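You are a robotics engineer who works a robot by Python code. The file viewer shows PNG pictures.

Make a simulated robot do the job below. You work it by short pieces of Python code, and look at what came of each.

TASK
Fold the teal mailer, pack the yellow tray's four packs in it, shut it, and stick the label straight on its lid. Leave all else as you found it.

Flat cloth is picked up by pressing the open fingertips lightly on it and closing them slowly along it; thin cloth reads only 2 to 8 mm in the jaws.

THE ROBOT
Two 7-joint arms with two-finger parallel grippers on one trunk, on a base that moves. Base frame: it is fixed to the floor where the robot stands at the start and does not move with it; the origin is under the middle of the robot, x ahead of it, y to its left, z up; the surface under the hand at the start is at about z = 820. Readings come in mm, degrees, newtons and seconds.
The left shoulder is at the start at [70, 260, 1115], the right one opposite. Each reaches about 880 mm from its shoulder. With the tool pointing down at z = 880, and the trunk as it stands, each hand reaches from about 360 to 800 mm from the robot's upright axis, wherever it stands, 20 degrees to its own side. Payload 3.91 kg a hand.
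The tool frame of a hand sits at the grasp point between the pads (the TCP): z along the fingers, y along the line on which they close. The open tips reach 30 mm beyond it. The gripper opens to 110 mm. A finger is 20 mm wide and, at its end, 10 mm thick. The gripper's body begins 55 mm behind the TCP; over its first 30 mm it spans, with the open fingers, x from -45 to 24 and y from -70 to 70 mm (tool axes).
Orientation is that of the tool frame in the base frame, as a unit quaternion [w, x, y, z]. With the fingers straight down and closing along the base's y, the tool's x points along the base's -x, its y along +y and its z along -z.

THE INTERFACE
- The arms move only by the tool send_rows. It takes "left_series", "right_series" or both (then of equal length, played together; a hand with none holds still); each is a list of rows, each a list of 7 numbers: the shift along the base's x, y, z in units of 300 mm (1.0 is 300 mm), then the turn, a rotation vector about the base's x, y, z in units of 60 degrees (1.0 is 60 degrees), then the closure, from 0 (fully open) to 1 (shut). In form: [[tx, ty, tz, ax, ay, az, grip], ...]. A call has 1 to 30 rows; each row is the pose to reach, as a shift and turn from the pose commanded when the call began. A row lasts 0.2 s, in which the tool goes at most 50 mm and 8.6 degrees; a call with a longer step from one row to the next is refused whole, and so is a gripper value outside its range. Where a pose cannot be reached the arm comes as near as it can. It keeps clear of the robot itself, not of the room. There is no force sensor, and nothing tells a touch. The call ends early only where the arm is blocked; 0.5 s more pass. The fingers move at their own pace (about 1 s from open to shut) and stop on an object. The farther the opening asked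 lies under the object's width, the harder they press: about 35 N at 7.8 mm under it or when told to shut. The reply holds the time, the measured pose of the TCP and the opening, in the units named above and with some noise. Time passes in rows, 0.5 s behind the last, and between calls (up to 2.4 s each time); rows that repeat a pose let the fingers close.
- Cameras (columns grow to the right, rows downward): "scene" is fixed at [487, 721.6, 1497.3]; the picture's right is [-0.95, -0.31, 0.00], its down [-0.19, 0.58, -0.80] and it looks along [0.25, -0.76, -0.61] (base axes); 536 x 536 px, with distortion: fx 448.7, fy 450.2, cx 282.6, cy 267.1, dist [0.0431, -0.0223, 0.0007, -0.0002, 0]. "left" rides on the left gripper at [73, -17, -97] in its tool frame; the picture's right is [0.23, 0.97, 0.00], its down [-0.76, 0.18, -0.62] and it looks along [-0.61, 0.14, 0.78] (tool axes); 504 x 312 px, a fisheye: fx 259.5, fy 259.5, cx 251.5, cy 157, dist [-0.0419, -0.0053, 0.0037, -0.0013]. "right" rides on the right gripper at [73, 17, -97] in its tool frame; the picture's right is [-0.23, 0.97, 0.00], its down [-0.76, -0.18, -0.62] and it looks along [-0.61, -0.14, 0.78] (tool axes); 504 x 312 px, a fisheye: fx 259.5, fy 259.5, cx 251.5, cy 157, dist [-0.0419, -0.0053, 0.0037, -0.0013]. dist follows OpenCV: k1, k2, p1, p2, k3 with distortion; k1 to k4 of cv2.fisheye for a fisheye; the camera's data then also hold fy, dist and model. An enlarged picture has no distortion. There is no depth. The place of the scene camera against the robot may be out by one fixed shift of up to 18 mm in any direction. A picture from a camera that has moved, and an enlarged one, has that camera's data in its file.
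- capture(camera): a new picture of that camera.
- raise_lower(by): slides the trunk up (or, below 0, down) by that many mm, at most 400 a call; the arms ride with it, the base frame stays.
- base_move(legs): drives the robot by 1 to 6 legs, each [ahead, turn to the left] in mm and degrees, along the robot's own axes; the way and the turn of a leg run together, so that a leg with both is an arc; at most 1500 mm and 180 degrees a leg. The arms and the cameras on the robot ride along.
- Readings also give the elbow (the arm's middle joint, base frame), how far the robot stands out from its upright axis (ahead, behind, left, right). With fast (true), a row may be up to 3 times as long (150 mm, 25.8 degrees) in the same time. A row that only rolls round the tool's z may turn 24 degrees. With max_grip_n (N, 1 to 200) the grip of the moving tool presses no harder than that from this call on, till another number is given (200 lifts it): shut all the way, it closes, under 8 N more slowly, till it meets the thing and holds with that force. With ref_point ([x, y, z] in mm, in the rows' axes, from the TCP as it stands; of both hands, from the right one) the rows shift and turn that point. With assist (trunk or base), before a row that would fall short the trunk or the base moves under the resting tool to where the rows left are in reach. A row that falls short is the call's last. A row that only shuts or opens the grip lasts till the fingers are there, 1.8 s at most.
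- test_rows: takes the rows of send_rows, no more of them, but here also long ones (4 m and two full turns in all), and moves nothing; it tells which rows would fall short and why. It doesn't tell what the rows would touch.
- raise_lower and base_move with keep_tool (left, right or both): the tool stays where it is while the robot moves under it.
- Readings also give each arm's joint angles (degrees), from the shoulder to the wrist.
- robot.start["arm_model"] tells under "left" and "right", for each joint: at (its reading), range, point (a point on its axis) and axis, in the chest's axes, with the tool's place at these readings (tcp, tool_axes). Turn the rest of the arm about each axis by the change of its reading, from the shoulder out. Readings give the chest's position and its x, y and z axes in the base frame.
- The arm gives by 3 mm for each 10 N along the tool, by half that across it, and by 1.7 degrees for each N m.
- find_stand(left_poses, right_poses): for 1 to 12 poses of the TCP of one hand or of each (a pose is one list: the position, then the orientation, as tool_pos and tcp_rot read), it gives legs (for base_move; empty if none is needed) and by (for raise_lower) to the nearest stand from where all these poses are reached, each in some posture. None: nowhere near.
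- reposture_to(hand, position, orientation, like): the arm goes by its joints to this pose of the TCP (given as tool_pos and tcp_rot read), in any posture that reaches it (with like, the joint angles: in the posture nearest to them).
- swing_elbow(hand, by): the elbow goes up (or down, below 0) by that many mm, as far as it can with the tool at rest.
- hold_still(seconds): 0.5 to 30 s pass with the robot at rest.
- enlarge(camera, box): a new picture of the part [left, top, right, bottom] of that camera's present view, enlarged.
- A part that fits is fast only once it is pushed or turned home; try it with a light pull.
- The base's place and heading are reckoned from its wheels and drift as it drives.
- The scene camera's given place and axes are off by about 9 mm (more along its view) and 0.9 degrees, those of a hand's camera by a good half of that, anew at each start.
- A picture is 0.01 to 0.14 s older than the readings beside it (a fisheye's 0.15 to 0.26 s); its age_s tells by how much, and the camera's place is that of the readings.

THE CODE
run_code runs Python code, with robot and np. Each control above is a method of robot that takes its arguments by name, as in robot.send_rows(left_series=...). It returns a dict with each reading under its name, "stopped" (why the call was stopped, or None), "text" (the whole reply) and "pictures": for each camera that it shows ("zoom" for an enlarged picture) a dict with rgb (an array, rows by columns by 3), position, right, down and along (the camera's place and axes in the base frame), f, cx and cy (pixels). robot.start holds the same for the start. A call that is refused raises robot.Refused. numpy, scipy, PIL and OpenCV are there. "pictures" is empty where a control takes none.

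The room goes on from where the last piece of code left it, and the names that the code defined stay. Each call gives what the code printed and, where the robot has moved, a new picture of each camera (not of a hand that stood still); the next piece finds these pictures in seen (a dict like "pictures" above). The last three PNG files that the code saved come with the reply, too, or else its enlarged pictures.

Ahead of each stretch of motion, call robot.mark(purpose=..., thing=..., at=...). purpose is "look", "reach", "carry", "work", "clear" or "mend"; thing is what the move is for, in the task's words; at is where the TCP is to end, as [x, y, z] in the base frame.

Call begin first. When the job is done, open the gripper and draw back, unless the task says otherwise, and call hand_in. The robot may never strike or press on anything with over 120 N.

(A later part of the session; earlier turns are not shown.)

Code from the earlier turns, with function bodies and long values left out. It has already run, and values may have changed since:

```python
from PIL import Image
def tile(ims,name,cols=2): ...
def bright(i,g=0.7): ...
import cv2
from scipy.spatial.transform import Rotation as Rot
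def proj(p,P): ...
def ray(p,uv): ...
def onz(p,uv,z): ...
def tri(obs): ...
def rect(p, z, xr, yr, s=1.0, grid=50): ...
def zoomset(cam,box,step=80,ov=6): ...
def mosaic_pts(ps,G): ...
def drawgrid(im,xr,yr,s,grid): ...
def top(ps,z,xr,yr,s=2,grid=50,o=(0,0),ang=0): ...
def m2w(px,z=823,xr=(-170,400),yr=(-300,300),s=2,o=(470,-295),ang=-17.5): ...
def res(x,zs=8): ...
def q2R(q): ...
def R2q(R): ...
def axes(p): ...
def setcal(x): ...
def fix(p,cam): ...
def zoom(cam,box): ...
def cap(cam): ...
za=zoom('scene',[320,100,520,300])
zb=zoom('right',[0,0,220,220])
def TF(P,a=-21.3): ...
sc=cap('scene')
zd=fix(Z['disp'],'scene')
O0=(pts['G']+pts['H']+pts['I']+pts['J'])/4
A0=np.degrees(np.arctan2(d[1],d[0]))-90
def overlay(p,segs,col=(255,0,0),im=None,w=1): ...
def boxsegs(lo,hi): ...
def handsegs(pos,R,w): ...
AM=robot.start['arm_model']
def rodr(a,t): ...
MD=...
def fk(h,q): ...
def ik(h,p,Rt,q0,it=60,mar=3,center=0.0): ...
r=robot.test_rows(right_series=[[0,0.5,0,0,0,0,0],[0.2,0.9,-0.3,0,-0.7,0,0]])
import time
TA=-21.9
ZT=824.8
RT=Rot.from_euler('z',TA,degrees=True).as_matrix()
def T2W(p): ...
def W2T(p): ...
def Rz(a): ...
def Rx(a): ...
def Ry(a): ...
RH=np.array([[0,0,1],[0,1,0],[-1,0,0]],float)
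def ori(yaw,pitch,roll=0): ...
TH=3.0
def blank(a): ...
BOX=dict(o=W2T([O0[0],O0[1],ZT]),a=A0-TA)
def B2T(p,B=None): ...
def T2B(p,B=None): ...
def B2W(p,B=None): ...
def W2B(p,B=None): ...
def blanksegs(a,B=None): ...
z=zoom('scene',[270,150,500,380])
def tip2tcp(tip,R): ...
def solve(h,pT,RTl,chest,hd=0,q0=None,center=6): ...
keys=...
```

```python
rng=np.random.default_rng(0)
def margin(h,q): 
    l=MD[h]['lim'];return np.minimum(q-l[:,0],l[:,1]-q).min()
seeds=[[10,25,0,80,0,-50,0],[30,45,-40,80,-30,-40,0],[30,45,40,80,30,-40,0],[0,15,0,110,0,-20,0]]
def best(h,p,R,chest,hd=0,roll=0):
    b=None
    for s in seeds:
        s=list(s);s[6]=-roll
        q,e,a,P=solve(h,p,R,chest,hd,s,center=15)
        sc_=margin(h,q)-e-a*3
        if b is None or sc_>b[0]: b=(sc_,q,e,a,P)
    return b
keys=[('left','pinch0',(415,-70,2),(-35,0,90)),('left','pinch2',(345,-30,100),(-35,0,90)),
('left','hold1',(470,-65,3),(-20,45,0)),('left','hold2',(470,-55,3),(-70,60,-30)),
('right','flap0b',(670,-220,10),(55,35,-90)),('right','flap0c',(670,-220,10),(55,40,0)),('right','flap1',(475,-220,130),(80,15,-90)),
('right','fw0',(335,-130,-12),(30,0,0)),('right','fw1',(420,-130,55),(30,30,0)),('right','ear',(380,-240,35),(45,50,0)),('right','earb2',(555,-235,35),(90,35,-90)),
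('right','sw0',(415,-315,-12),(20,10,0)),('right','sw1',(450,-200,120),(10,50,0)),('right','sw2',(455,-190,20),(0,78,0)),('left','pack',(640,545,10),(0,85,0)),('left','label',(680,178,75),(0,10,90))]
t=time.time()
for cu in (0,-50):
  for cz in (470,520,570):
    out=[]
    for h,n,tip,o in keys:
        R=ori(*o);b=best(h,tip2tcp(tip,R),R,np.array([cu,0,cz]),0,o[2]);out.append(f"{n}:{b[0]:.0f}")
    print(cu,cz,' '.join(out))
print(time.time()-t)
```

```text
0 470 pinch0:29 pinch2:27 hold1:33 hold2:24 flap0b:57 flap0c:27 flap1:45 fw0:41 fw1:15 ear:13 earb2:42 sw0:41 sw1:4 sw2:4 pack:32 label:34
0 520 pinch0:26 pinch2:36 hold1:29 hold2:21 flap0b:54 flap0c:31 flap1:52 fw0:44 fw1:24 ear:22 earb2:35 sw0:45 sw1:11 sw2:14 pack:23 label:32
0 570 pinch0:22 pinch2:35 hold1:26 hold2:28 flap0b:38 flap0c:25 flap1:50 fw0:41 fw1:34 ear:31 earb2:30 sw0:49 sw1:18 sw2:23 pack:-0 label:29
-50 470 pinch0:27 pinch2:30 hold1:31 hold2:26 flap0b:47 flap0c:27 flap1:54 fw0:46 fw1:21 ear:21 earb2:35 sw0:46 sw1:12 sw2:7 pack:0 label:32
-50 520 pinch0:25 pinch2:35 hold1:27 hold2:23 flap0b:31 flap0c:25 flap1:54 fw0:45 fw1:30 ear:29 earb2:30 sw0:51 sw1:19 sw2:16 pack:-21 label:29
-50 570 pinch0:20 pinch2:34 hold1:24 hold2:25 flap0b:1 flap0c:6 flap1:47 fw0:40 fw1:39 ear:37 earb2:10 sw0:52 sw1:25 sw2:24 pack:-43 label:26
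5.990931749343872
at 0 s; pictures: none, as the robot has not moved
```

```python
def pathinfo(h,q0,q1,chest,hd):
    Rc=Rz(hd)
    for s in np.linspace(0,1,9):
        q=np.array(q0)*(1-s)+np.array(q1)*s;x,R,P,A=fk(h,q)
        print(round(s,2),'tcp',(Rc@x+chest).round(),'wr',(Rc@P[5]+chest).round(),'el',(Rc@P[3]+chest).round(),'z',(Rc@R[:,2]).round(2))
CH=np.array([0,0,540.])
R=ori(45,45,-45);b=best('right',tip2tcp((560,-250,150),R),R,CH,0,-45);print(b[:4],b[4][3]);qR=b[1]
pathinfo('right',MD['right']['at'],qR,CH,42)
for roll in (90,-90):
    R=ori(-35,0,roll);b=best('left',tip2tcp((350,-25,60),R),R,CH,0,roll);print(b[:4],b[4][3]);qL=b[1]
    pathinfo('left',MD['left']['at'],qL,CH,0)
import inspect
print([m for m in dir(robot) if not m.startswith('_')])
```

```text
(np.float64(37.6382318751306), array([ 36.44,  53.41, -48.82, 106.35, -44.72, -18.47,  21.94]), np.float64(0.009660819888568128), np.float64(0.002215671786782036)) [ 231.43 -549.95  355.77]
0.0 tcp [ 611. -165.  436.] wr [ 610. -165.  626.] el [ 464. -356.  749.] z [ 0. -0. -1.]
0.12 tcp [ 627. -164.  395.] wr [ 623. -190.  583.] el [ 473. -388.  698.] z [ 0.02  0.14 -0.99]
0.25 tcp [ 639. -151.  351.] wr [ 632. -201.  534.] el [ 482. -407.  642.] z [ 0.03  0.26 -0.96]
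0.38 tcp [ 646. -125.  306.] wr [ 637. -195.  483.] el [ 493. -413.  585.] z [ 0.05  0.37 -0.93]
0.5 tcp [648. -85. 265.] wr [ 637. -174.  432.] el [ 504. -405.  527.] z [ 0.06  0.47 -0.88]
0.62 tcp [643. -34. 228.] wr [ 632. -137.  387.] el [ 515. -384.  474.] z [ 0.06  0.54 -0.84]
0.75 tcp [631.  27. 199.] wr [620. -88. 350.] el [ 525. -350.  426.] z [ 0.06  0.61 -0.79]
0.88 tcp [611.  96. 180.] wr [602. -30. 322.] el [ 534. -306.  386.] z [ 0.05  0.66 -0.75]
1.0 tcp [582. 168. 171.] wr [575.  34. 306.] el [ 540. -254.  356.] z [ 0.04  0.71 -0.71]
(np.float64(35.23574217837142), array([-16.55,  12.26, -50.64,  93.99,  17.18,  16.67, -90.39]), np.float64(0.019018666445295044), np.float64(0.0025997553092819755)) [-17.97 317.36 175.05]
0.0 tcp [316. -16. 472.] wr [316. -16. 662.] el [364. 225. 778.] z [ 0. -0. -1.]
0.12 tcp [275. -77. 444.] wr [346. -28. 613.] el [423. 236. 677.] z [-0.38 -0.26 -0.89]
0.25 tcp [ 251. -128.  448.] wr [373. -35. 560.] el [449. 247. 563.] z [-0.64 -0.49 -0.59]
0.38 tcp [ 260. -163.  461.] wr [395. -34. 496.] el [438. 258. 446.] z [-0.71 -0.68 -0.18]
0.5 tcp [ 302. -178.  457.] wr [407. -24. 418.] el [391. 270. 338.] z [-0.55 -0.81  0.2 ]
0.62 tcp [ 359. -170.  412.] wr [398.  -6. 326.] el [314. 282. 250.] z [-0.21 -0.87  0.45]
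0.75 tcp [ 399. -138.  320.] wr [360.  22. 226.] el [213. 293. 190.] z [ 0.21 -0.84  0.5 ]
0.88 tcp [395. -83. 194.] wr [284.  58. 132.] el [ 98. 305. 164.] z [ 0.59 -0.74  0.32]
1.0 tcp [325.  -8.  60.] wr [170. 101.  60.] el [-18. 317. 175.] z [ 0.82 -0.57  0.  ]
(np.float64(34.85424200596316), array([-17.07,  11.87, -49.53,  94.07,  15.97,  16.77,  89.03]), np.float64(0.007465494967980865), np.float64(0.0024241979847673565)) [-20.87 315.16 175.42]
0.0 tcp [316. -16. 472.] wr [316. -16. 662.] el [364. 225. 778.] z [ 0. -0. -1.]
0.12 tcp [274. -77. 444.] wr [346. -28. 613.] el [423. 236. 677.] z [-0.38 -0.26 -0.89]
0.25 tcp [ 250. -128.  448.] wr [372. -35. 560.] el [449. 246. 562.] z [-0.64 -0.49 -0.59]
0.38 tcp [ 260. -163.  462.] wr [395. -34. 497.] el [437. 257. 445.] z [-0.71 -0.68 -0.18]
0.5 tcp [ 302. -178.  458.] wr [407. -25. 419.] el [390. 269. 337.] z [-0.55 -0.81  0.21]
0.62 tcp [ 358. -170.  414.] wr [399.  -6. 327.] el [312. 280. 248.] z [-0.21 -0.86  0.46]
0.75 tcp [ 400. -138.  322.] wr [360.  22. 227.] el [211. 292. 189.] z [ 0.21 -0.84  0.5 ]
0.88 tcp [395. -83. 194.] wr [284.  58. 132.] el [ 96. 303. 164.] z [ 0.59 -0.74  0.33]
1.0 tcp [325.  -8.  60.] wr [170. 101.  60.] el [-21. 315. 175.] z [ 0.82 -0.57 -0.  ]
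['Refused', 'start']
at 0 s; pictures: none, as the robot has not moved
```

```python
BP=dict(o=np.array([462.,-68,0]),a=0.)
def fromaxes(z,y):
    z=np.array(z,float);z/=np.linalg.norm(z);y=np.array(y,float);y-=z*(y@z);y/=np.linalg.norm(y);return np.stack([np.cross(y,z),y,z],1)
def show(h,n,p,R,chest,q0,center=10):
    q,e,a,P=solve(h,p,R,chest,0,q0,center);print(h[0],n.ljust(8),q.round(),'m',round(margin(h,q)),'err',round(e),round(a),'el',P[3].round(),'wr',P[5].round());return q
for cz in (470,510):
    CH=np.array([0,0,cz]);q=[40,5,20,60,-50,-70,20]
    R=ori(70,25,90);q=show('right','wait',np.array([560,-290,190]),R,CH,q)
    R=ori(72,20,90);tipl=B2T((190,-110,15),BP);q=show('right','scoop',tipl-R@[0,55*np.sign(-R[2,1]),30],R,CH,q)
    for lam,th,chi in ((55,55,15),(55,115,15),(55,115,0),(55,55,0)):
        a=np.array([np.cos(np.radians(lam)),0,np.sin(np.radians(lam))]);n=np.array([-a[2],0,a[0]])
        R=fromaxes(np.array([0,1,0])*np.cos(np.radians(chi))-a*np.sin(np.radians(chi)),-n)
        hp=np.array([75+71*np.cos(np.radians(th)),0,71*np.sin(np.radians(th))])
        q=show('right',f'p{th},{chi}',tip2tcp(B2T(hp+28*a+[0,-108,0],BP),R),R,CH,q)
    print(ori(72,20,90).round(2),R.round(2))
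    q=[0,15,-50,90,20,10,-90]
    R=ori(-30,0,90);q=show('left','pinch',np.array([390,-70,2]),R,CH,q)
    q=show('left','lift',np.array([320,-20,120]),R,CH,q)
    for R in (ori(-90,65,-90),ori(-90,65,0),ori(-60,62,-60)):
        show('left','hold',tip2tcp(B2T((0,10,3),BP),R),R,CH,[30,10,-40,90,0,-70,0]);print(R[:,0].round(2))
```

```text
r wait     [  54.  -20.   78.   89.   -5. -112.  -20.] m 3 err 83 18 el [ 370. -159.  260.] wr [ 523. -429.  238.]
r scoop    [  54.  -18.   77.   60.   11. -107.  -37.] m 5 err 0 0 el [ 371. -174.  256.] wr [ 594. -357.  142.]
r p55,15   [  61.    6.   59.    6.   49. -111.   45.] m 4 err 0 0 el [ 405. -328.  306.] wr [ 626. -389.  128.]
r p115,15  [  59.    6.   56.    5.   61. -112.   31.] m 3 err 55 1 el [ 398. -323.  291.] wr [ 596. -382.  100.]
r p115,0   [  55.    8.   71.    5.   57. -112.   32.] m 3 err 54 1 el [ 378. -339.  263.] wr [ 563. -390.   54.]
r p55,0    [  58.    8.   74.    7.   49. -112.   43.] m 3 err 0 0 el [ 388. -340.  278.] wr [ 594. -396.   81.]
[[-0.95  0.11  0.29]
 [ 0.31  0.33  0.89]
 [-0.    0.94 -0.34]] [[ 0.57  0.82  0.  ]
 [-0.   -0.    1.  ]
 [ 0.82 -0.57  0.  ]]
l pinch    [ -7.   3. -57.  85.  27.  12. -89.] m 26 err 0 0 el [ 43. 252.  91.] wr [225.  25.   2.]
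l lift     [ -15.   14.  -63.  119.   34.   -4. -102.] m 25 err 0 0 el [-17. 322. 105.] wr [155.  75. 120.]
l hold     [  17.  -20.  -29.   86.   60. -105.  -25.] m 3 err 0 0 el [200. 117. 143.] wr [462.  35. 202.]
[-1. -0. -0.]
l hold     [ 22. -20.  -1.  72. -81. -84.  -0.] m 3 err 37 3 el [234. 131. 153.] wr [466.  20. 173.]
[-0.    0.91 -0.42]
l hold     [  5. -20. -26.  99.  26. -89.  -1.] m 3 err 1 0 el [127. 118. 123.] wr [410.  31. 198.]
[-0.97 -0.05 -0.23]
r wait     [  52.  -20.   80.   84.   -6. -112.  -23.] m 3 err 72 13 el [ 363. -159.  291.] wr [ 526. -419.  240.]
r scoop    [  52.  -14.   84.   51.   -5. -101.  -27.] m 9 err 0 0 el [ 367. -197.  282.] wr [ 594. -357.  142.]
r p55,15   [  56.    5.   69.   12.   19. -108.   71.] m 7 err 0 0 el [ 385. -322.  307.] wr [ 626. -388.  128.]
r p115,15  [  56.    6.   56.    5.   61. -112.   28.] m 3 err 28 0 el [ 389. -325.  315.] wr [ 576. -385.  115.]
r p115,0   [  52.    8.   72.    5.   55. -112.   31.] m 3 err 28 0 el [ 367. -341.  288.] wr [ 543. -393.   69.]
r p55,0    [  51.    6.   88.   12.    7. -108.   80.] m 7 err 0 0 el [ 362. -329.  277.] wr [ 593. -396.   81.]
[[-0.95  0.11  0.29]
 [ 0.31  0.33  0.89]
 [-0.    0.94 -0.34]] [[ 0.57  0.82  0.  ]
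 [-0.   -0.    1.  ]
 [ 0.82 -0.57  0.  ]]
l pinch    [ -6.   0. -56.  75.  27.  19. -86.] m 23 err 0 0 el [ 49. 237. 132.] wr [225.  25.   2.]
l lift     [-15.  14. -62. 111.  33.   2. -97.] m 33 err 0 0 el [-14. 323. 145.] wr [155.  75. 120.]
l hold     [  19.  -20.  -30.   79.   81. -104.  -45.] m 3 err 17 1 el [211. 116. 188.] wr [456.  41. 215.]
[-1. -0. -0.]
l hold     [ 21. -20.   2.  71. -81. -85.  -4.] m 3 err 10 1 el [226. 132. 189.] wr [463.  31. 194.]
[-0.    0.91 -0.42]
l hold     [  3. -20. -15.  94. -11. -82.  25.] m 3 err 0 0 el [117. 124. 159.] wr [410.  31. 197.]
[-0.97 -0.05 -0.23]
at 0 s; pictures: none, as the robot has not moved
```

```python
Z0={h:fk(h,np.zeros(7)) for h in MD}
for h in MD: print(h,Z0[h][3].round(2).tolist())
def wrap(a): return (a+180)%360-180
def ika(h,p,R,sw,br):
    """sw: elbow swing outward from its lowest place (deg); br: sign of joint 6"""
    x0,R0_,P,A=Z0[h];A=A.round();S=P[1];E=P[3];W0=P[5];W=p-190*R[:,2];d=np.linalg.norm(W-S)
    a=E-S;b=W0-E;la,lb=np.linalg.norm(a),np.linalg.norm(b);c=(d*d-la*la-lb*lb)/(2*la*lb)
    if abs(c)>1:return None
    q4=np.degrees(np.arccos(c))+np.degrees(np.arccos(a@b/la/lb))
    R4=rodr(A[3],np.radians(q4));w=a+R4@b;w/=np.linalg.norm(w);e=a-w*(a@w);e/=np.linalg.norm(e)
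    u=(W-S)/d;dn=np.array([-0.3,0,-1.]);dn-=u*(dn@u);dn/=np.linalg.norm(dn);s=1 if h=='left' else -1
    e2=rodr(u,np.radians(s*sw))@dn
    U=np.stack([u,e2,np.cross(u,e2)],1)@np.stack([w,e,np.cross(w,e)],0)
    y,x,z=Rot.from_matrix(U).as_euler('YXZ',degrees=True)
    V=(U@R4).T@R@R0_.T;z1,y1,z2=Rot.from_matrix(V).as_euler('ZYZ',degrees=True)
    q=np.array([y*A[0][1],x*A[1][0],z*A[2][2],q4,z1*A[4][2],y1*A[5][1],z2*A[6][2]])
    if np.sign(q[5])!=br: q[4]=wrap(q[4]+180);q[5]*=-1;q[6]=wrap(q[6]+180)
    return q,S+U@a
def scan(h,n,p,R,chest,ret=False):
    s=h[0]+' '+n.ljust(9);res=[]
    for br in (-1,1):
        ok=[]
        for sw in range(-40,101,5):
            r=ika(h,np.array(p,float)-chest,R,sw,br)
            if r is not None and margin(h,r[0])>3: ok.append((margin(h,r[0]),sw,r[0],r[1]+chest))
        if ok:
            b=max(ok,key=lambda o:o[0]);res.append(b);s+=f" | br{br:+d} sw {ok[0][1]}..{ok[-1][1]} best {b[1]} m{b[0]:.0f} q{b[2].round().astype(int).tolist()} ev {b[3][1]:.0f}"
    print(s)
    return res
import warnings;warnings.filterwarnings('ignore')
CH=np.array([0,0,510.]);BP=dict(o=np.array([460.,-120,0]),a=0.)
r=ika('left',np.array([400,100,-300.]),ori(-30,50,10),30,-1);print(r[0],fk('left',r[0])[0],np.abs(fk('left',r[0])[1]-ori(-30,50,10)).max())
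r=ika('right',np.array([400,-100,-300.]),ori(30,50,10),30,-1);print(r[0],fk('right',r[0])[0],np.abs(fk('right',r[0])[1]-ori(30,50,10)).max())
def S(h,n,tipB,R,w=0): return scan(h,n,tip2tcp(B2T(tipB,BP),R),R,CH)
S('left','wait',(100,200,150),ori(-60,25,-90))
S('left','scoop',(190,105,65),ori(-72,20,-90))
def lidR(lam,chi,s=1):
    a=np.array([np.cos(np.radians(lam)),0,np.sin(np.radians(lam))]);n=np.array([-a[2],0,a[0]])
    return fromaxes(np.array([0,-s,0])*np.cos(np.radians(chi))-a*np.sin(np.radians(chi)),-n*-s)
print(ori(-72,20,-90).round(2),lidR(0,0).round(2))
S('left','p80',(92,105,98),lidR(80,0));S('left','p115',(59,105,88),lidR(60,0));S('left','p115c',(59,105,88),lidR(60,15))
S('left','fw0',(-130,50,-12),ori(-30,0,0));S('left','fw1',(-55,50,55),ori(-30,30,0))
S('left','earF0',(-90,165,35),ori(-45,50,0));S('left','earF1',(-30,105,35),ori(-45,50,0))
S('left','earB0',(90,165,35),ori(-90,35,-90));S('left','earB1',(30,105,35),ori(-70,45,-90))
S('left','sw0',(-55,237,-12),ori(-20,10,0));S('left','sw1',(-20,127,120),ori(-10,50,0));S('left','sw2',(-10,110,20),ori(0,78,0))
S('right','pinch0',(-45,-35,2),ori(25,0,-90));S('right','pinch1',(-120,-35,120),ori(25,0,-90))
for o in ((90,65,90),(45,60,45),(45,60,0),(60,65,30),(20,70,0)): S('right','hold'+str(o),(0,-10,3),ori(*o))
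```

```text
left [[0.0, -1.0, 0.0], [1.0, 0.0, 0.0], [-0.0, 0.0, 1.0], [0.0, -1.0, 0.0], [1.0, 0.0, -0.0], [-0.0, -1.0, 0.0], [-0.0, 0.0, 1.0]]
right [[0.0, -1.0, 0.0], [-1.0, -0.0, -0.0], [0.0, -0.0, -1.0], [0.0, -1.0, 0.0], [-1.0, -0.0, -0.0], [0.0, -1.0, 0.0], [0.0, -0.0, -1.0]]
[  9.83  16.89 -37.68 142.03  -0.   -98.95   9.21] [ 422.12  125.58 -290.4 ] 0.13411298470149485
[  9.77  16.93 -37.64 142.03   0.   -98.89  29.2 ] [ 421.84 -125.38 -290.61] 0.1343366782340825
l wait      | br-1 sw -25..95 best 25 m39 q[13, 17, -19, 105, 0, -58, 49] ev 362
l scoop     | br-1 sw -35..100 best 90 m41 q[55, 18, -92, 55, 0, -27, -24] ev 345
[[-0.95 -0.11  0.29]
 [-0.31  0.33 -0.89]
 [-0.   -0.94 -0.34]] [[ 1. -0.  0.]
 [ 0.  0. -1.]
 [ 0.  1.  0.]]
l p80       | br-1 sw -40..100 best 90 m43 q[50, 20, -92, 56, 0, -54, 58] ev 362
l p115      | br-1 sw -35..100 best 85 m46 q[46, 23, -87, 64, 0, -50, 79] ev 381
l p115c     | br-1 sw -30..100 best 90 m47 q[53, 24, -92, 67, 0, -46, 94] ev 386
l fw0       | br-1 sw -40..100 best 50 m36 q[8, 13, -90, 79, 0, -60, 117] ev 312
l fw1       | br-1 sw -25..100 best 35 m34 q[7, 13, -68, 110, 0, -56, 50] ev 314
l earF0     | br-1 sw -25..100 best 0 m20 q[-17, 0, -22, 124, 0, -71, -26] ev 250
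l earF1     | br-1 sw -20..100 best 25 m32 q[4, 10, -44, 112, 0, -68, 3] ev 305
l earB0     | br-1 sw -30..100 best 90 m52 q[55, 29, -91, 72, 0, -36, 3] ev 415
l earB1     | br-1 sw -20..100 best 60 m47 q[32, 24, -65, 97, 0, -46, 77] ev 392
l sw0       | br-1 sw -30..100 best 40 m47 q[-12, 25, -48, 97, 0, -30, 113] ev 402
l sw1       | br-1 sw -15..100 best 20 m22 q[7, 1, -49, 122, 0, -93, 34] ev 247
l sw2       | br-1 sw -5..100 best 85 m32 q[56, 10, -96, 96, 0, -83, 92] ev 295
r pinch0    | br-1 sw -30..100 best 55 m53 q[-8, 32, -50, 91, 0, -37, 53] ev -438
r pinch1    | br-1 sw -25..100 best 5 m23 q[-41, 5, -7, 121, 0, -19, 147] ev -293
r hold(90, 65, 90) | br-1 sw -25..100 best 65 m45 q[32, 35, -61, 99, 0, -67, 49] ev -455
r hold(45, 60, 45) | br-1 sw -20..100 best 20 m34 q[0, 13, -21, 110, 0, -77, 25] ev -331
r hold(45, 60, 0) | br-1 sw -20..100 best 20 m34 q[0, 13, -21, 110, 0, -77, -20] ev -331
r hold(60, 65, 30) | br-1 sw -20..100 best 40 m37 q[12, 25, -37, 107, 0, -77, 10] ev -401
r hold(20, 70, 0) | br-1 sw -20..100 best 60 m34 q[27, 30, -63, 110, 0, -80, 45] ev -427
at 0 s; pictures: none, as the robot has not moved
```

```python
def swivel(h,P):
    S=P[1];u=P[4]-S;u=u/np.linalg.norm(u);dn=np.array([-0.3,0,-1.]);dn=dn-u*(dn@u);dn/=np.linalg.norm(dn)
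    e=P[3]-S;return np.degrees(np.arctan2(e@np.cross(u,dn),e@dn))*(1 if h=='left' else -1)
def iks(h,p,Rt,sw,q0):
    q=np.array(q0,float)
    for k in range(40):
        x,R,P,A=fk(h,q);s0=swivel(h,P);e=np.r_[(p-x)/300,Rot.from_matrix(Rt@R.T).as_rotvec(),np.radians(wrap(sw-s0))*.3]
        if np.abs(e).max()<1e-3:return q,P
        g=np.zeros(7)
        for i in range(4):
            P2=P.copy();P2[i+1:]+=np.cross(A[i],P[i+1:]-P[i])*1e-4;g[i]=np.radians(wrap(swivel(h,P2)-s0))/1e-4*.3
        J=np.r_[np.cross(A,x-P).T/300,A.T,g[None]];dq=np.degrees(J.T@np.linalg.solve(J@J.T+1e-4*np.eye(7),e))
        q=q+dq*min(1,20/np.abs(dq).max());q[3]=max(q[3],12)
    return None
def scan(h,n,p,R,chest):
    ok=[];p=np.array(p,float)-chest;r=None
    for q7 in (0,90,-90):
        r=iks(h,p,R,30,[20,25,-30,90,0,-30,q7])
        if r is not None:break
    if r is None: print(h[0],n,'out of reach');return
    for rng_ in (range(30,111,10),range(20,-41,-10)):
        q=r[0]
        for sw in rng_:
            t=iks(h,p,R,sw,q)
            if t is None:break
            q=t[0];qq=wrap(q)
            if margin(h,qq)>3: ok.append((margin(h,qq),sw,qq,t[1][3]+chest))
    s=h[0]+' '+n.ljust(12)
    if not ok: print(s,'none',r[0].round());return
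    ok.sort(key=lambda o:o[1]);b=max(ok,key=lambda o:o[0])
    print(s+f" sw {ok[0][1]}..{ok[-1][1]} (ev {ok[0][3][1]:.0f}..) best {b[1]} m{b[0]:.0f} q{b[2].round().astype(int).tolist()} el {b[3].round()}");return b
def lidR(lam,chi):
    a=np.array([np.cos(np.radians(lam)),0,np.sin(np.radians(lam))]);n=np.array([-a[2],0,a[0]])
    return fromaxes(np.array([0,-1,0])*np.cos(np.radians(chi))-a*np.sin(np.radians(chi)),-n)
print(lidR(0,0).round(2))
for cz in (450,510):
  CH=np.array([0,0,cz]);print(cz)
  S('left','wait',(100,200,150),ori(-60,25,-90))
  S('left','scoop',(190,105,65),ori(-72,20,-90))
  S('left','p80',(92,105,98),lidR(80,0));S('left','p115',(59,105,88),lidR(60,0));S('left','p115c',(59,105,88),lidR(60,15))
  S('left','fw0',(-130,50,-12),ori(-30,0,0));S('left','fw1',(-55,50,55),ori(-30,30,0))
  S('left','earF0',(-90,165,35),ori(-45,50,0));S('left','earF1',(-30,105,35),ori(-45,50,0))
  S('left','earB0',(90,165,35),ori(-90,35,-90));S('left','earB1',(30,105,35),ori(-70,45,-90))
  S('left','sw0',(-55,237,-12),ori(-20,10,0));S('left','sw1',(-20,127,120),ori(-10,50,0));S('left','sw2',(-10,110,20),ori(0,78,0))
  S('right','pinch0',(-45,-35,2),ori(25,0,-90));S('right','pinch1',(-120,-35,120),ori(25,0,-90))
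  for o in ((90,65,90),(45,60,45),(45,60,0),(60,65,30),(20,70,0)): S('right','hold'+str(o),(0,-10,3),ori(*o))
```

```text
[[-1.  0.  0.]
 [-0.  0. -1.]
 [-0. -1.  0.]]
450
l wait         sw 20..110 (ev 375..) best 40 m28 q[29, 30, -27, 109, -56, -18, 144] el [256. 438. 171.]
l scoop        sw -40..110 (ev 194..) best 60 m42 q[49, 19, -59, 64, -36, 14, 126] el [356. 357. 220.]
l p80          sw 30..110 (ev 320..) best 90 m49 q[54, 26, -90, 70, 0, 46, 64] el [355. 399. 242.]
l p115         sw 20..110 (ev 312..) best 90 m52 q[51, 29, -90, 77, 0, 42, 81] el [340. 415. 232.]
l p115c        sw 40..110 (ev 345..) best 90 m51 q[59, 28, -90, 78, -19, 39, 77] el [370. 410. 273.]
l fw0          sw -40..60 (ev 164..) best 20 m32 q[-10, 9, -72, 92, 43, 12, 2] el [ 14. 292.  76.]
l fw1          sw -20..60 (ev 142..) best 30 m26 q[4, 4, -73, 118, 57, -50, -20] el [108. 258.  72.]
l earF0        sw 60..110 (ev 410..) best 110 m11 q[67, 28, -118, 133, -19, -67, 103] el [386. 412. 304.]
l earF1        sw 40..110 (ev 324..) best 70 m25 q[45, 21, -76, 119, -57, -62, 103] el [334. 368. 200.]
l earB0        sw 40..110 (ev 368..) best 80 m41 q[58, 30, -78, 78, -43, 17, 130] el [363. 424. 273.]
l earB1        sw 30..100 (ev 324..) best 50 m23 q[36, 21, -49, 102, -61, -32, 147] el [298. 374. 168.]
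l sw0          sw -30..90 (ev 166..) best 50 m35 q[-11, 28, -58, 109, 40, -5, 10] el [ 20. 413. 106.]
l sw1          none [  30.  -18.  -58.  124.  157.  -49. -114.]
l sw2          none [  22.   -3.  -51.  103.   16. -113.   37.]
r pinch0       sw -30..110 (ev -161..) best 70 m41 q[-8, 35, -60, 103, 41, 10, -69] el [  42. -455.  125.]
r pinch1       sw -20..110 (ev -157..) best 40 m11 q[-40, 21, -19, 133, 3, 1, -87] el [-134. -388.  157.]
r hold(90, 65, 90) sw 70..110 (ev -451..) best 90 m24 q[66, 37, -90, 104, -57, -10, 148] el [ 362. -463.  318.]
r hold(45, 60, 45) sw 50..110 (ev -432..) best 80 m27 q[50, 39, -77, 117, -56, -43, 142] el [ 314. -477.  256.]
r hold(45, 60, 0) sw 50..110 (ev -432..) best 80 m27 q[50, 39, -77, 117, -56, -43, 97] el [ 314. -477.  256.]
r hold(60, 65, 30) sw 60..110 (ev -444..) best 100 m30 q[71, 37, -103, 114, -46, -27, 122] el [ 369. -466.  340.]
r hold(20, 70, 0) sw 90..110 (ev -402..) best 110 m15 q[79, 23, -114, 116, -60, -39, 157] el [ 420. -383.  371.]
510
l wait         sw 10..110 (ev 332..) best 50 m36 q[27, 33, -37, 103, -42, -13, 136] el [242. 452. 231.]
l scoop        sw -40..110 (ev 216..) best 70 m39 q[50, 16, -70, 52, -26, 24, 127] el [360. 335. 277.]
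l p80 out of reach
l p115         sw 30..110 (ev 300..) best 90 m46 q[47, 23, -90, 64, 0, 50, 77] el [332. 381. 264.]
l p115c        sw 40..110 (ev 315..) best 90 m46 q[55, 23, -91, 66, -20, 44, 70] el [364. 381. 302.]
l fw0          sw -40..60 (ev 157..) best 30 m29 q[-5, 6, -80, 73, 53, 17, 16] el [ 45. 270. 131.]
l fw1          sw -30..90 (ev 126..) best 40 m32 q[7, 9, -78, 108, 50, -44, -2] el [125. 290. 135.]
l earF0        sw -30..110 (ev 136..) best 0 m21 q[-13, -1, -10, 123, -56, -66, 24] el [ 15. 250. 134.]
l earF1        sw -20..110 (ev 144..) best 30 m33 q[8, 12, -40, 111, -35, -65, 38] el [148. 316. 143.]
l earB0        sw 30..110 (ev 332..) best 90 m44 q[58, 27, -90, 69, -32, 23, 128] el [368. 404. 323.]
l earB1        sw 0..110 (ev 233..) best 60 m34 q[36, 23, -60, 95, -45, -27, 138] el [292. 384. 228.]
l sw0          sw -40..100 (ev 142..) best 40 m44 q[-14, 21, -49, 95, 31, 6, 13] el [  0. 376. 155.]
l sw1          none [ 21. -13. -64. 115. 137. -61. -88.]
l sw2          none [  38.  -11.  -44.   72. -126.  -77.  172.]
r pinch0       sw -40..110 (ev -158..) best 60 m50 q[-10, 28, -53, 89, 34, 20, -67] el [  28. -416.  166.]
r pinch1       sw -20..110 (ev -165..) best 90 m24 q[-8, 43, -77, 120, 56, 7, -79] el [  34. -494.  214.]
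r hold(90, 65, 90) sw 60..110 (ev -427..) best 90 m32 q[59, 35, -90, 95, -52, -12, 139] el [ 351. -451.  340.]
r hold(45, 60, 45) sw 20..110 (ev -342..) best 80 m35 q[42, 39, -76, 109, -43, -43, 126] el [ 284. -473.  280.]
r hold(45, 60, 0) sw 20..110 (ev -342..) best 80 m35 q[42, 39, -76, 109, -43, -43, 81] el [ 284. -473.  280.]
r hold(60, 65, 30) sw 50..110 (ev -420..) best 100 m39 q[63, 36, -103, 105, -39, -28, 112] el [ 355. -459.  357.]
r hold(20, 70, 0) sw 70..110 (ev -404..) best 110 m27 q[72, 23, -115, 108, -51, -43, 145] el [ 406. -385.  385.]
at 0 s; pictures: none, as the robot has not moved
```

```python
rc=cap('right');lc=cap('left')
segs=[T2W([[u,-473,63],[u,-522,66],[u,-612,66],[u,-612,200]]) for u in range(0,700,100)]+[T2W([[-200,-522,-825],[400,-522,-825]])]+[T2W([[u,-522,-825],[u,-522,0]]) for u in range(-200,401,200)]
def big(p,k=2):
    q=dict(p);q['rgb']=cv2.resize(p['rgb'],None,fx=k,fy=k,interpolation=cv2.INTER_CUBIC);q['f']=p['f']*k;q['fy']=p.get('fy',p['f'])*k;q['cx']=(p['cx']+.5)*k-.5;q['cy']=(p['cy']+.5)*k-.5;return q
tile([overlay(big(rc),segs),overlay(big(lc),segs)],'i1.png',1)
z=zoom('right',[0,0,120,100]);Image.fromarray(overlay(z,segs,im=bright(z['rgb']))).save('i2.png')
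```

```text
at 0 s; pictures: i1.png, i2.png
```

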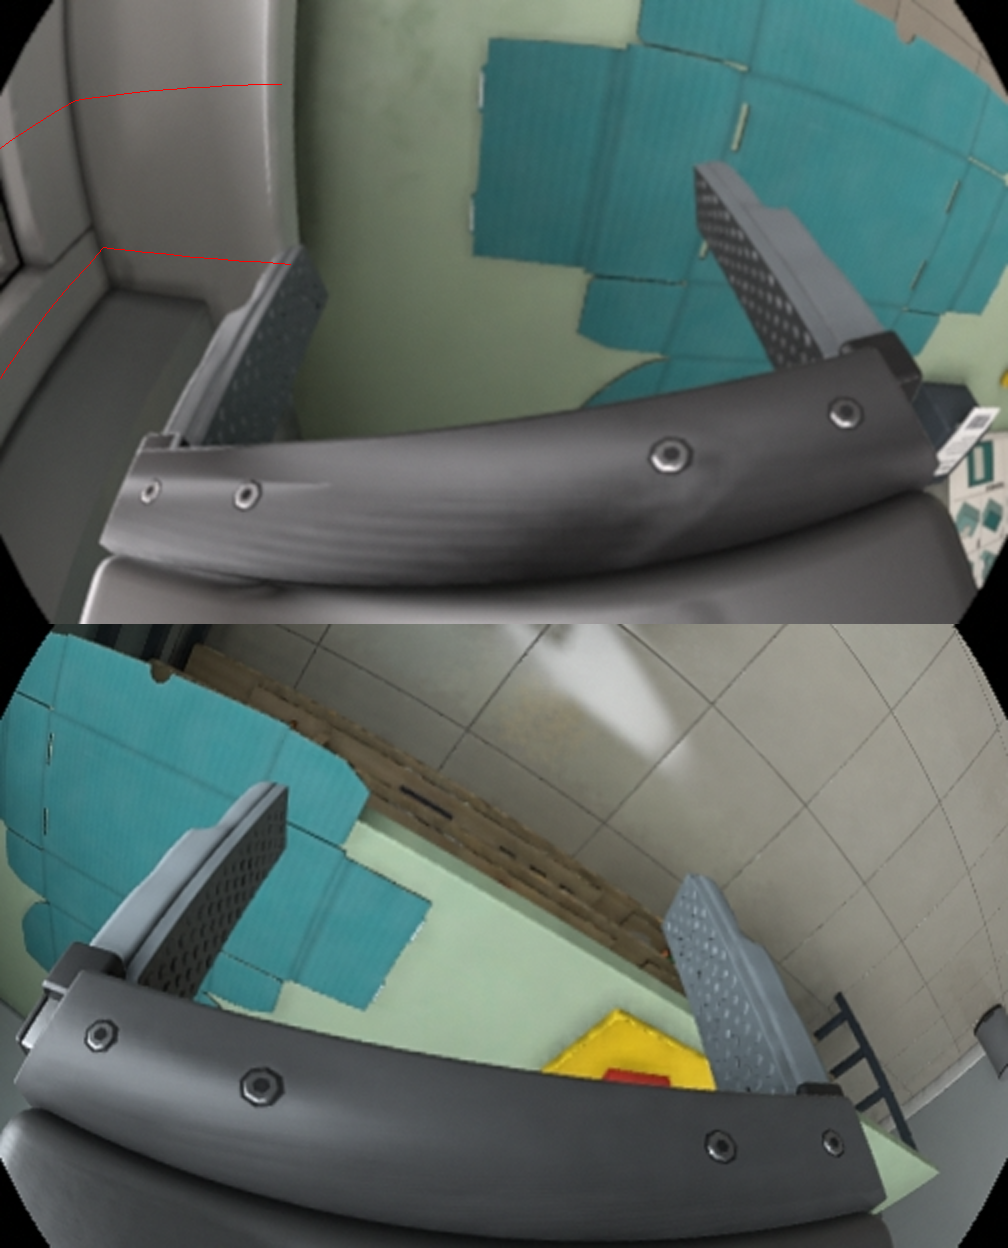

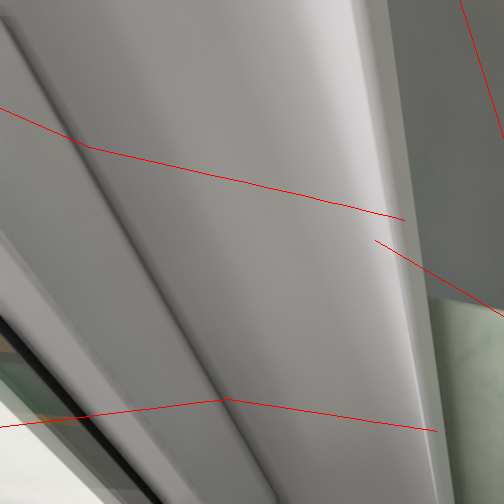

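```python
def scan(h,n,p,R,chest,q7=0,quiet=False):
    ok=[];b=best(h,np.array(p,float),R,chest,0,-q7);p=np.array(p,float)-chest
    sw0=int(round(swivel(h,b[4]-chest)/10)*10)
    for rng_ in (range(sw0,111,10),range(sw0-10,-41,-10)):
        q=b[1]
        for sw in rng_:
            t=iks(h,p,R,sw,q)
            if t is None:break
            q=t[0];qq=wrap(q)
            if margin(h,qq)>3: ok.append((margin(h,qq),sw,qq,t[1][3]+chest))
    s=h[0]+' '+n.ljust(12)
    if not ok: print(s,'none',b[1].round(),b[2]);return
    ok.sort(key=lambda o:o[1]);b=max(ok,key=lambda o:o[0])
    if not quiet: print(s+f" sw {ok[0][1]}..{ok[-1][1]} (ev {ok[0][3][1]:.0f}..) best {b[1]} m{b[0]:.0f} q{b[2].round().astype(int).tolist()} el {b[3].round()}")
    return {o[1]:o for o in ok}
for CH in (np.array([38,40,545.]),np.array([0,40,520.])):
  print(CH)
  wl=S('left','wait',(110,200,170),ori(-60,25,-90))
  S('left','scoop',(190,105,65),ori(-72,20,-90))
  S('left','p80',(92,105,98),lidR(80,0));S('left','p115',(59,105,88),lidR(60,0))
  S('left','fw0',(-130,50,-12),ori(-30,0,0));S('left','fw1',(-55,50,55),ori(-30,30,0))
  S('left','earF0',(-90,165,35),ori(-45,50,0))
  S('left','earB0',(90,165,35),ori(-90,35,-90))
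  S('left','sw0',(-55,237,-12),ori(-20,10,0));S('left','sw1',(-20,127,120),ori(-10,50,0));S('left','sw2',(-10,110,20),ori(0,78,0))
  wr=S('right','wait',(-110,-65,130),ori(20,10,-90));S('right','pinch0',(-45,-35,2),ori(20,0,-90));S('right','pinch1',(-120,-35,120),ori(20,0,-90))
  for o in ((45,60,45),(45,60,0),(30,60,0)): S('right','hold'+str(o),(0,-10,3),ori(*o))
CH=np.array([38,40,545.])
wl=S('left','wait',(110,200,170),ori(-60,25,-90));wr=S('right','wait',(-110,-65,130),ori(20,10,-90))
pathinfo('right',MD['right']['at'],wr[20][2],CH,47)
pathinfo('left',MD['left']['at'],wl[60][2],CH,0)
```

```text
[ 38.  40. 545.]
l wait         sw 0..110 (ev 315..) best 40 m38 q[20, 25, -31, 105, -46, -21, 130] el [254. 446. 226.]
l scoop        sw -40..110 (ev 225..) best 80 m37 q[48, 14, -83, 55, -11, 22, 135] el [389. 362. 297.]
l p80          sw 40..110 (ev 300..) best 90 m39 q[45, 16, -93, 56, 4, 50, 58] el [372. 378. 283.]
l p115         sw 20..110 (ev 305..) best 90 m42 q[43, 19, -93, 62, 4, 47, 75] el [357. 394. 274.]
l fw0          sw -40..50 (ev 193..) best 10 m19 q[-11, -4, -72, 57, 50, 31, 16] el [ 49. 243. 174.]
l fw1          sw -30..90 (ev 173..) best 40 m27 q[7, 4, -87, 98, 56, -38, 1] el [158. 297. 169.]
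l earF0        sw -30..110 (ev 194..) best 100 m26 q[41, 25, -115, 118, 25, -64, 50] el [330. 438. 269.]
l earB0        sw 10..110 (ev 319..) best 80 m46 q[49, 23, -80, 70, -37, 15, 122] el [381. 422. 311.]
l sw0          sw -40..80 (ev 198..) best 30 m39 q[-15, 16, -55, 86, 38, 12, 13] el [ 31. 381. 182.]
l sw1          sw 30..110 (ev 275..) best 70 m15 q[38, 10, -89, 117, -8, -100, 89] el [340. 337. 247.]
l sw2          sw 10..40 (ev 204..) best 30 m18 q[17, -5, -58, 91, 12, -97, 46] el [232. 244. 191.]
r wait         sw 0..110 (ev -128..) best 110 m20 q[-25, 48, -59, 124, 49, 3, -77] el [   4. -481.  290.]
r pinch0       sw -40..100 (ev -134..) best 50 m46 q[-20, 23, -39, 83, 28, 31, -70] el [  11. -348.  201.]
r pinch1       sw -10..110 (ev -121..) best 90 m31 q[-25, 40, -60, 113, 51, 18, -76] el [  -8. -441.  259.]
r hold(45, 60, 45) sw 10..110 (ev -279..) best 60 m35 q[14, 37, -44, 109, -47, -46, 102] el [ 203. -433.  246.]
r hold(45, 60, 0) sw 10..110 (ev -279..) best 60 m35 q[14, 37, -44, 109, -47, -46, 57] el [ 203. -433.  246.]
r hold(30, 60, 0) sw -30..110 (ev -111..) best 20 m33 q[-6, 14, -10, 111, -51, -64, 37] el [ 102. -304.  175.]
[  0.  40. 520.]
l wait         sw 0..110 (ev 316..) best 40 m36 q[27, 25, -32, 101, -48, -19, 134] el [254. 443. 220.]
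l scoop        sw -40..110 (ev 239..) best 80 m34 q[52, 11, -82, 48, -14, 26, 136] el [372. 343. 294.]
l p80          sw 60..110 (ev 333..) best 90 m38 q[49, 15, -92, 51, 4, 53, 62] el [353. 365. 275.]
l p115         sw 30..110 (ev 301..) best 90 m41 q[47, 18, -92, 59, 3, 49, 79] el [339. 386. 266.]
l fw0          sw -40..60 (ev 182..) best 30 m22 q[-2, -1, -84, 62, 58, 17, 21] el [ 57. 262. 142.]
l fw1          sw -20..110 (ev 179..) best 50 m28 q[15, 5, -89, 100, 56, -46, 5] el [170. 300. 154.]
l earF0        sw -30..110 (ev 173..) best 10 m25 q[-11, 5, -29, 119, -23, -67, 8] el [ 23. 317. 144.]
l earB0        sw 10..110 (ev 316..) best 80 m44 q[53, 21, -80, 64, -40, 19, 122] el [365. 407. 307.]
l sw0          sw -40..90 (ev 185..) best 40 m42 q[-9, 19, -60, 90, 41, 4, 15] el [ 30. 397. 155.]
l sw1          sw 20..110 (ev 246..) best 70 m16 q[40, 10, -87, 116, 8, -99, 71] el [314. 337. 231.]
l sw2          sw 0..40 (ev 169..) best 30 m16 q[21, -7, -56, 88, 21, -99, 35] el [219. 228. 178.]
r wait         sw -10..110 (ev -129..) best 110 m16 q[-11, 52, -72, 128, 57, -4, -76] el [  28. -498.  265.]
r pinch0       sw -40..110 (ev -125..) best 60 m47 q[-13, 28, -49, 87, 37, 22, -65] el [  15. -376.  178.]
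r pinch1       sw -20..110 (ev -111..) best 90 m26 q[-17, 43, -66, 118, 54, 10, -76] el [  -3. -456.  232.]
r hold(45, 60, 45) sw 20..110 (ev -320..) best 70 m36 q[29, 41, -59, 108, -47, -41, 114] el [ 231. -448.  263.]
r hold(45, 60, 0) sw 20..110 (ev -320..) best 70 m36 q[29, 41, -59, 108, -47, -41, 69] el [ 231. -448.  263.]
r hold(30, 60, 0) sw -30..110 (ev -117..) best 60 m34 q[21, 36, -48, 110, -48, -54, 76] el [ 202. -424.  228.]
l wait         sw 0..110 (ev 315..) best 40 m38 q[20, 25, -31, 105, -46, -21, 130] el [254. 446. 226.]
r wait         sw 0..110 (ev -128..) best 110 m20 q[-25, 48, -59, 124, 49, 3, -77] el [   4. -481.  290.]
0.0 tcp [661. -71. 441.] wr [661. -71. 631.] el [ 531. -274.  754.] z [ 0. -0. -1.]
0.12 tcp [634. -33. 357.] wr [669. -72. 540.] el [ 570. -299.  656.] z [-0.18  0.2  -0.96]
0.25 tcp [594.   4. 290.] wr [656. -74. 452.] el [ 575. -320.  551.] z [-0.33  0.41 -0.85]
0.38 tcp [549.  38. 242.] wr [626. -76. 373.] el [ 546. -335.  448.] z [-0.4   0.6  -0.69]
0.5 tcp [506.  67. 210.] wr [581. -79. 305.] el [ 485. -342.  358.] z [-0.39  0.77 -0.5 ]
0.62 tcp [471.  88. 188.] wr [526. -83. 250.] el [ 400. -339.  290.] z [-0.29  0.9  -0.32]
0.75 tcp [445. 100. 172.] wr [464. -86. 209.] el [ 299. -322.  249.] z [-0.1   0.98 -0.2 ]
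0.88 tcp [424.  99. 155.] wr [398. -87. 182.] el [ 193. -291.  236.] z [ 0.14  0.98 -0.14]
1.0 tcp [404.  88. 135.] wr [331. -85. 168.] el [  94. -243.  251.] z [ 0.38  0.91 -0.17]
0.0 tcp [354.  24. 477.] wr [354.  24. 667.] el [402. 265. 783.] z [ 0. -0. -1.]
0.12 tcp [355. -14. 464.] wr [386.  34. 645.] el [446. 294. 717.] z [-0.17 -0.25 -0.95]
0.25 tcp [367. -44. 459.] wr [420.  49. 616.] el [474. 324. 643.] z [-0.28 -0.49 -0.83]
0.38 tcp [393. -63. 453.] wr [452.  69. 577.] el [483. 353. 564.] z [-0.31 -0.69 -0.65]
0.5 tcp [433. -66. 437.] wr [480.  95. 528.] el [474. 382. 487.] z [-0.25 -0.84 -0.48]
0.62 tcp [480. -51. 403.] wr [499. 127. 468.] el [447. 411. 414.] z [-0.1  -0.93 -0.34]
0.75 tcp [523. -17. 348.] wr [505. 164. 402.] el [404. 440. 352.] z [ 0.1  -0.95 -0.29]
0.88 tcp [552.  35. 272.] wr [496. 206. 332.] el [349. 467. 304.] z [ 0.29 -0.9  -0.32]
1.0 tcp [556. 104. 183.] wr [470. 253. 263.] el [286. 494. 271.] z [ 0.45 -0.78 -0.42]
at 0 s; pictures: none, as the robot has not moved
```

```python
LAST=dict(robot.start);CMD={};GR={'left':0.,'right':0.};LOG=[]
def meas(h,r=None):
    r=r or LAST;return W2T(r[h+'_tool_pos']),RT.T@q2R(r[h+'_tcp_rot']).as_matrix()
def chestT(r=None):
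    r=r or LAST;return W2T(r['chest position']),r['robot x, y, heading'][2]-TA
def status(r,hands=('left','right')):
    LAST.update(r);print('t',r.get('clock'),'stopped',r.get('stopped'),'chest',chestT()[0].round(1),round(chestT()[1],1))
    for h in hands:
        p,R=meas(h);s=f" {h[0]} tcp {p.round(1)} w {LAST[h+'_width']} el {W2T(LAST[h+'_elbow']).round()} q {np.round(LAST[h+'_joint angles']).astype(int).tolist()}"
        if h in CMD: s+=f" dev {(p-CMD[h][0]).round(1)} {np.degrees(Rot.from_matrix(R@CMD[h][1].T).as_rotvec()).round(1)}"
        print(s)
def sync():
    for h in ('left','right'): CMD[h]=meas(h)
def wq(R): return R2q(Rot.from_matrix(RT@R))
def mark(purpose,thing,pT): robot.mark(purpose=purpose,thing=thing,at=[round(float(x),1) for x in T2W(pT)])
mark('reach','teal mailer',(322,-195,135))
r=robot.base_move(legs=[[58,30]]);status(r);print(r['text'])
if r['stopped'] is None:
    r=robot.raise_lower(by=255);status(r)
```

```text
t 2.2 stopped None chest [ 45.9  34.9 290.5] 51.4
 l tcp [255.6 271.1 220.1] w 110.2 el [ 97. 459. 527.] q [129, -1, -87, 121, -69, 34, -141]
 r tcp [675.6 -29.4 186.7] w 110.1 el [ 563. -243.  499.] q [-2, 124, 0, 120, -70, 28, 125]
clock: 2.2
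left_tool_pos: [338.3, 156.2, 1044.9]
left_tcp_rot: [0.001, -0.255, 0.967, 0.0]
left_width: 110.2
left_joint angles: [128.7, -0.7, -87.3, 120.9, -69.2, 33.5, -141.0]
left_elbow: [261.2, 390.1, 1352.1]
right_tool_pos: [615.9, -279.3, 1011.5]
right_tcp_rot: [0.0, -0.255, 0.967, 0.0]
right_width: 110.1
right_joint angles: [-1.5, 123.7, 0.0, 119.7, -70.3, 27.9, 125.1]
right_elbow: [431.5, -434.9, 1323.6]
trunk travel left (down, up): [-625.0, 315.0]
robot x, y, heading: [52.2, 16.3, 29.5]
stands out: [447.0, 284.0, 323.0, 657.0]
chest position: [55.6, 15.3, 1115.3]
chest axes: [[0.8703, 0.4925, -0.0004], [-0.4925, 0.8703, -0.0001], [0.0003, 0.0003, 1.0]]
t 6.0 stopped None chest [ 47.6  34.  544.5] 51.4
 l tcp [256.1 270.1 475.7] w 110.2 el [ 97. 458. 782.] q [129, -1, -87, 121, -69, 34, -141]
 r tcp [676.  -29.5 440.8] w 110.1 el [ 563. -242.  756.] q [-2, 124, 0, 120, -70, 28, 125]
at 6 s; pictures: scene, right, left
```

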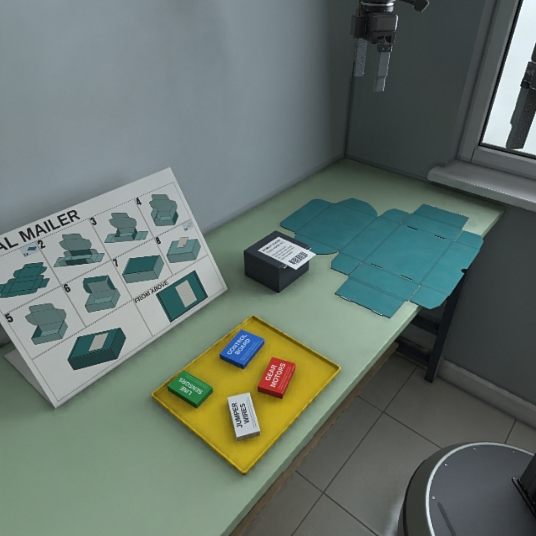

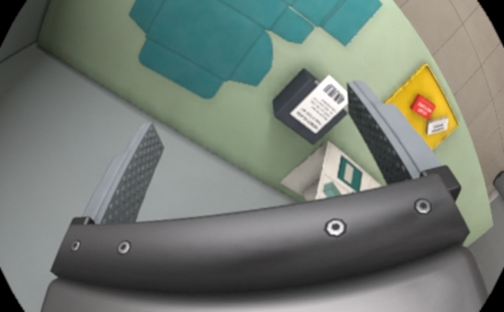

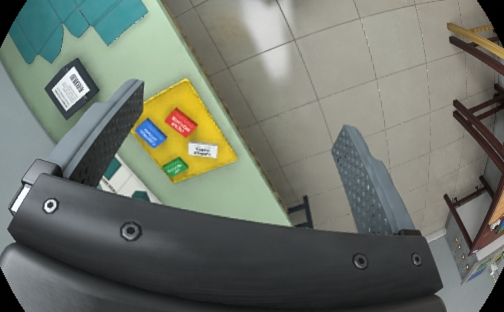

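```python
VIEW1={'right':[fix(p,'right') for p in zoomset('right',[120,0,460,150],75)],'left':[fix(p,'left') for p in zoomset('left',[0,0,250,190],65)]}
c,hd=chestT();CH=np.array([c[0],c[1],c[2]])
Rw=ori(20,8,-90);pw=np.array([335,-190,140.])
wr=scan('right','wait',pw,Rw,CH);print({k:v[2].round() for k,v in wr.items()})
pn=c+Rz(hd)@(pw-c);Rn=Rz(hd)@Rw
pathinfo('right',LAST['right_joint angles'],wr[20][2],c,hd)
mark('reach','teal mailer',pw)
r=robot.reposture_to(hand='right',position=T2W(pn).tolist(),orientation=wq(Rn),like=wr[20][2].tolist());status(r)
```

```text
r wait         sw 0..110 (ev -142..) best 110 m21 q[-19, 48, -68, 123, 55, 4, -77] el [  37. -486.  280.]
{0: array([-39., -15.,  33., 123., -56.,   4., -90.]), 10: array([-42., -10.,  25., 124., -45.,   5., -89.]), 20: array([-44.,  -3.,  17., 124., -35.,   5., -88.]), 30: array([-46.,   3.,   9., 124., -25.,   6., -87.]), 40: array([-47.,  10.,   2., 124., -15.,   6., -86.]), 50: array([-46.,  16.,  -6., 124.,  -5.,   6., -84.]), 60: array([-45.,  23., -14., 124.,   5.,   6., -83.]), 70: array([-43.,  29., -22., 124.,  15.,   6., -82.]), 80: array([-39.,  35., -32., 124.,  25.,   6., -81.]), 90: array([-34.,  40., -42., 124.,  35.,   5., -80.]), 100: array([-28.,  45., -55., 124.,  45.,   5., -78.]), 110: array([-19.,  48., -68., 123.,  55.,   4., -77.])}
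0.0 tcp [677. -30. 440.] wr [677. -29. 630.] el [ 564. -241.  753.] z [ 0. -0. -1.]
0.12 tcp [647.   6. 354.] wr [685. -30. 537.] el [ 604. -263.  657.] z [-0.2   0.19 -0.96]
0.25 tcp [602.  39. 285.] wr [672. -32. 447.] el [ 611. -283.  552.] z [-0.37  0.38 -0.85]
0.38 tcp [551.  70. 237.] wr [640. -37. 366.] el [ 584. -301.  451.] z [-0.47  0.56 -0.68]
0.5 tcp [504.  97. 205.] wr [593. -43. 298.] el [ 525. -314.  363.] z [-0.47  0.74 -0.49]
0.62 tcp [465. 117. 185.] wr [536. -49. 243.] el [ 442. -319.  295.] z [-0.37  0.88 -0.31]
0.75 tcp [437. 129. 171.] wr [473. -55. 204.] el [ 341. -313.  254.] z [-0.19  0.97 -0.17]
0.88 tcp [418. 130. 157.] wr [407. -58. 179.] el [ 234. -293.  240.] z [ 0.06  0.99 -0.11]
1.0 tcp [402. 119. 140.] wr [342. -59. 167.] el [ 132. -256.  254.] z [ 0.32  0.94 -0.14]
t 10.8 stopped None chest [ 46.6  33.5 544.7] 51.4
 l tcp [256.1 270.2 476.1] w 110.2 el [ 97. 458. 782.] q [129, -1, -87, 121, -69, 33, -141]
 r tcp [402.1 118.  138.8] w 110.1 el [ 128. -256.  252.] q [-44, -4, 17, 124, -36, 6, -88]
at 11 s; pictures: scene, right, 118_zoom.png, 119_zoom.png, 120_zoom.png
```

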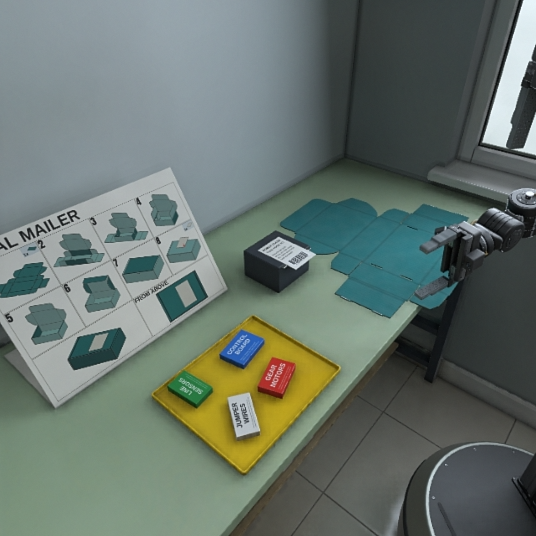

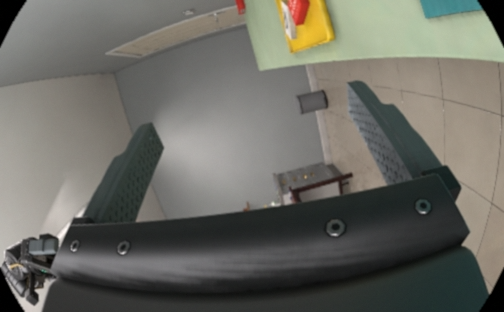

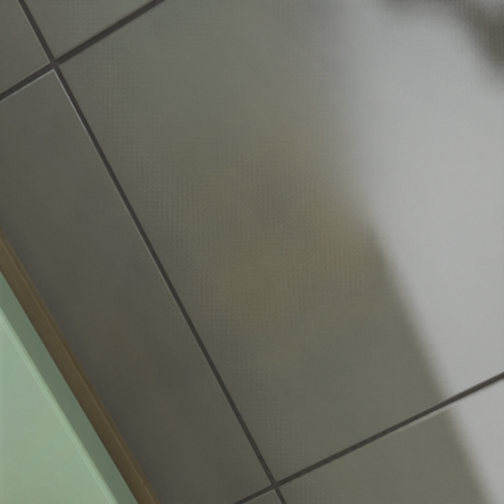

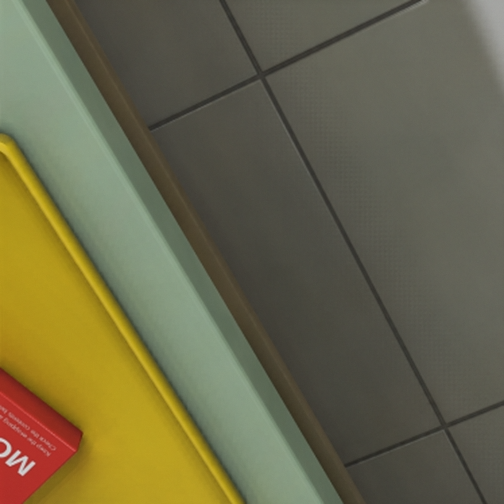

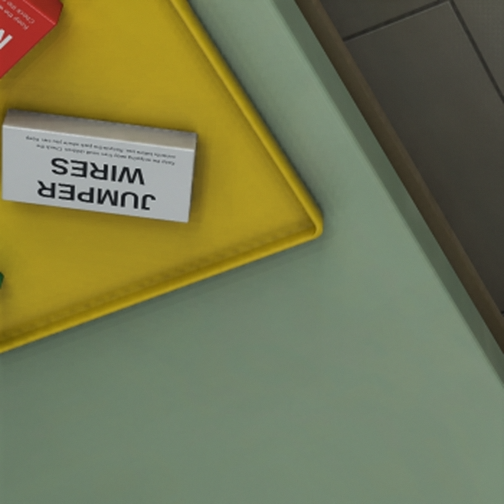

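```python
mark('reach','teal mailer',pw)
r=robot.base_move(legs=[[0,-51.4]]);status(r)
VS=[]   # calibration views
def view(cam,box=None,step=70):
    box=box or [0,0,504,230]
    ps=zoomset(cam,box,step);v=dict(cam=cam,ps=ps,full=cap(cam),pose=meas(cam) if cam!='scene' else None);VS.append(v);return v
v=view('left',[0,0,420,230]);v2=view('right',[100,0,504,230])
ims=[]
for vv in (v,v2): ims.append(overlay(big(vv['full']),blanksegs({})))
tile(ims,'i1.png',1)
```

```text
t 13.8 stopped None chest [ 46.7  33.7 544.7] -0.6
 l tcp [363.4  14.9 476. ] w 110.2 el [413. 254. 783.] q [129, -1, -87, 121, -69, 33, -141]
 r tcp [ 332.8 -194.6  139.2] w 110.1 el [-128. -211.  252.] q [-44, -4, 17, 124, -36, 6, -88]
at 14 s; pictures: scene, right, left, i1.png
```

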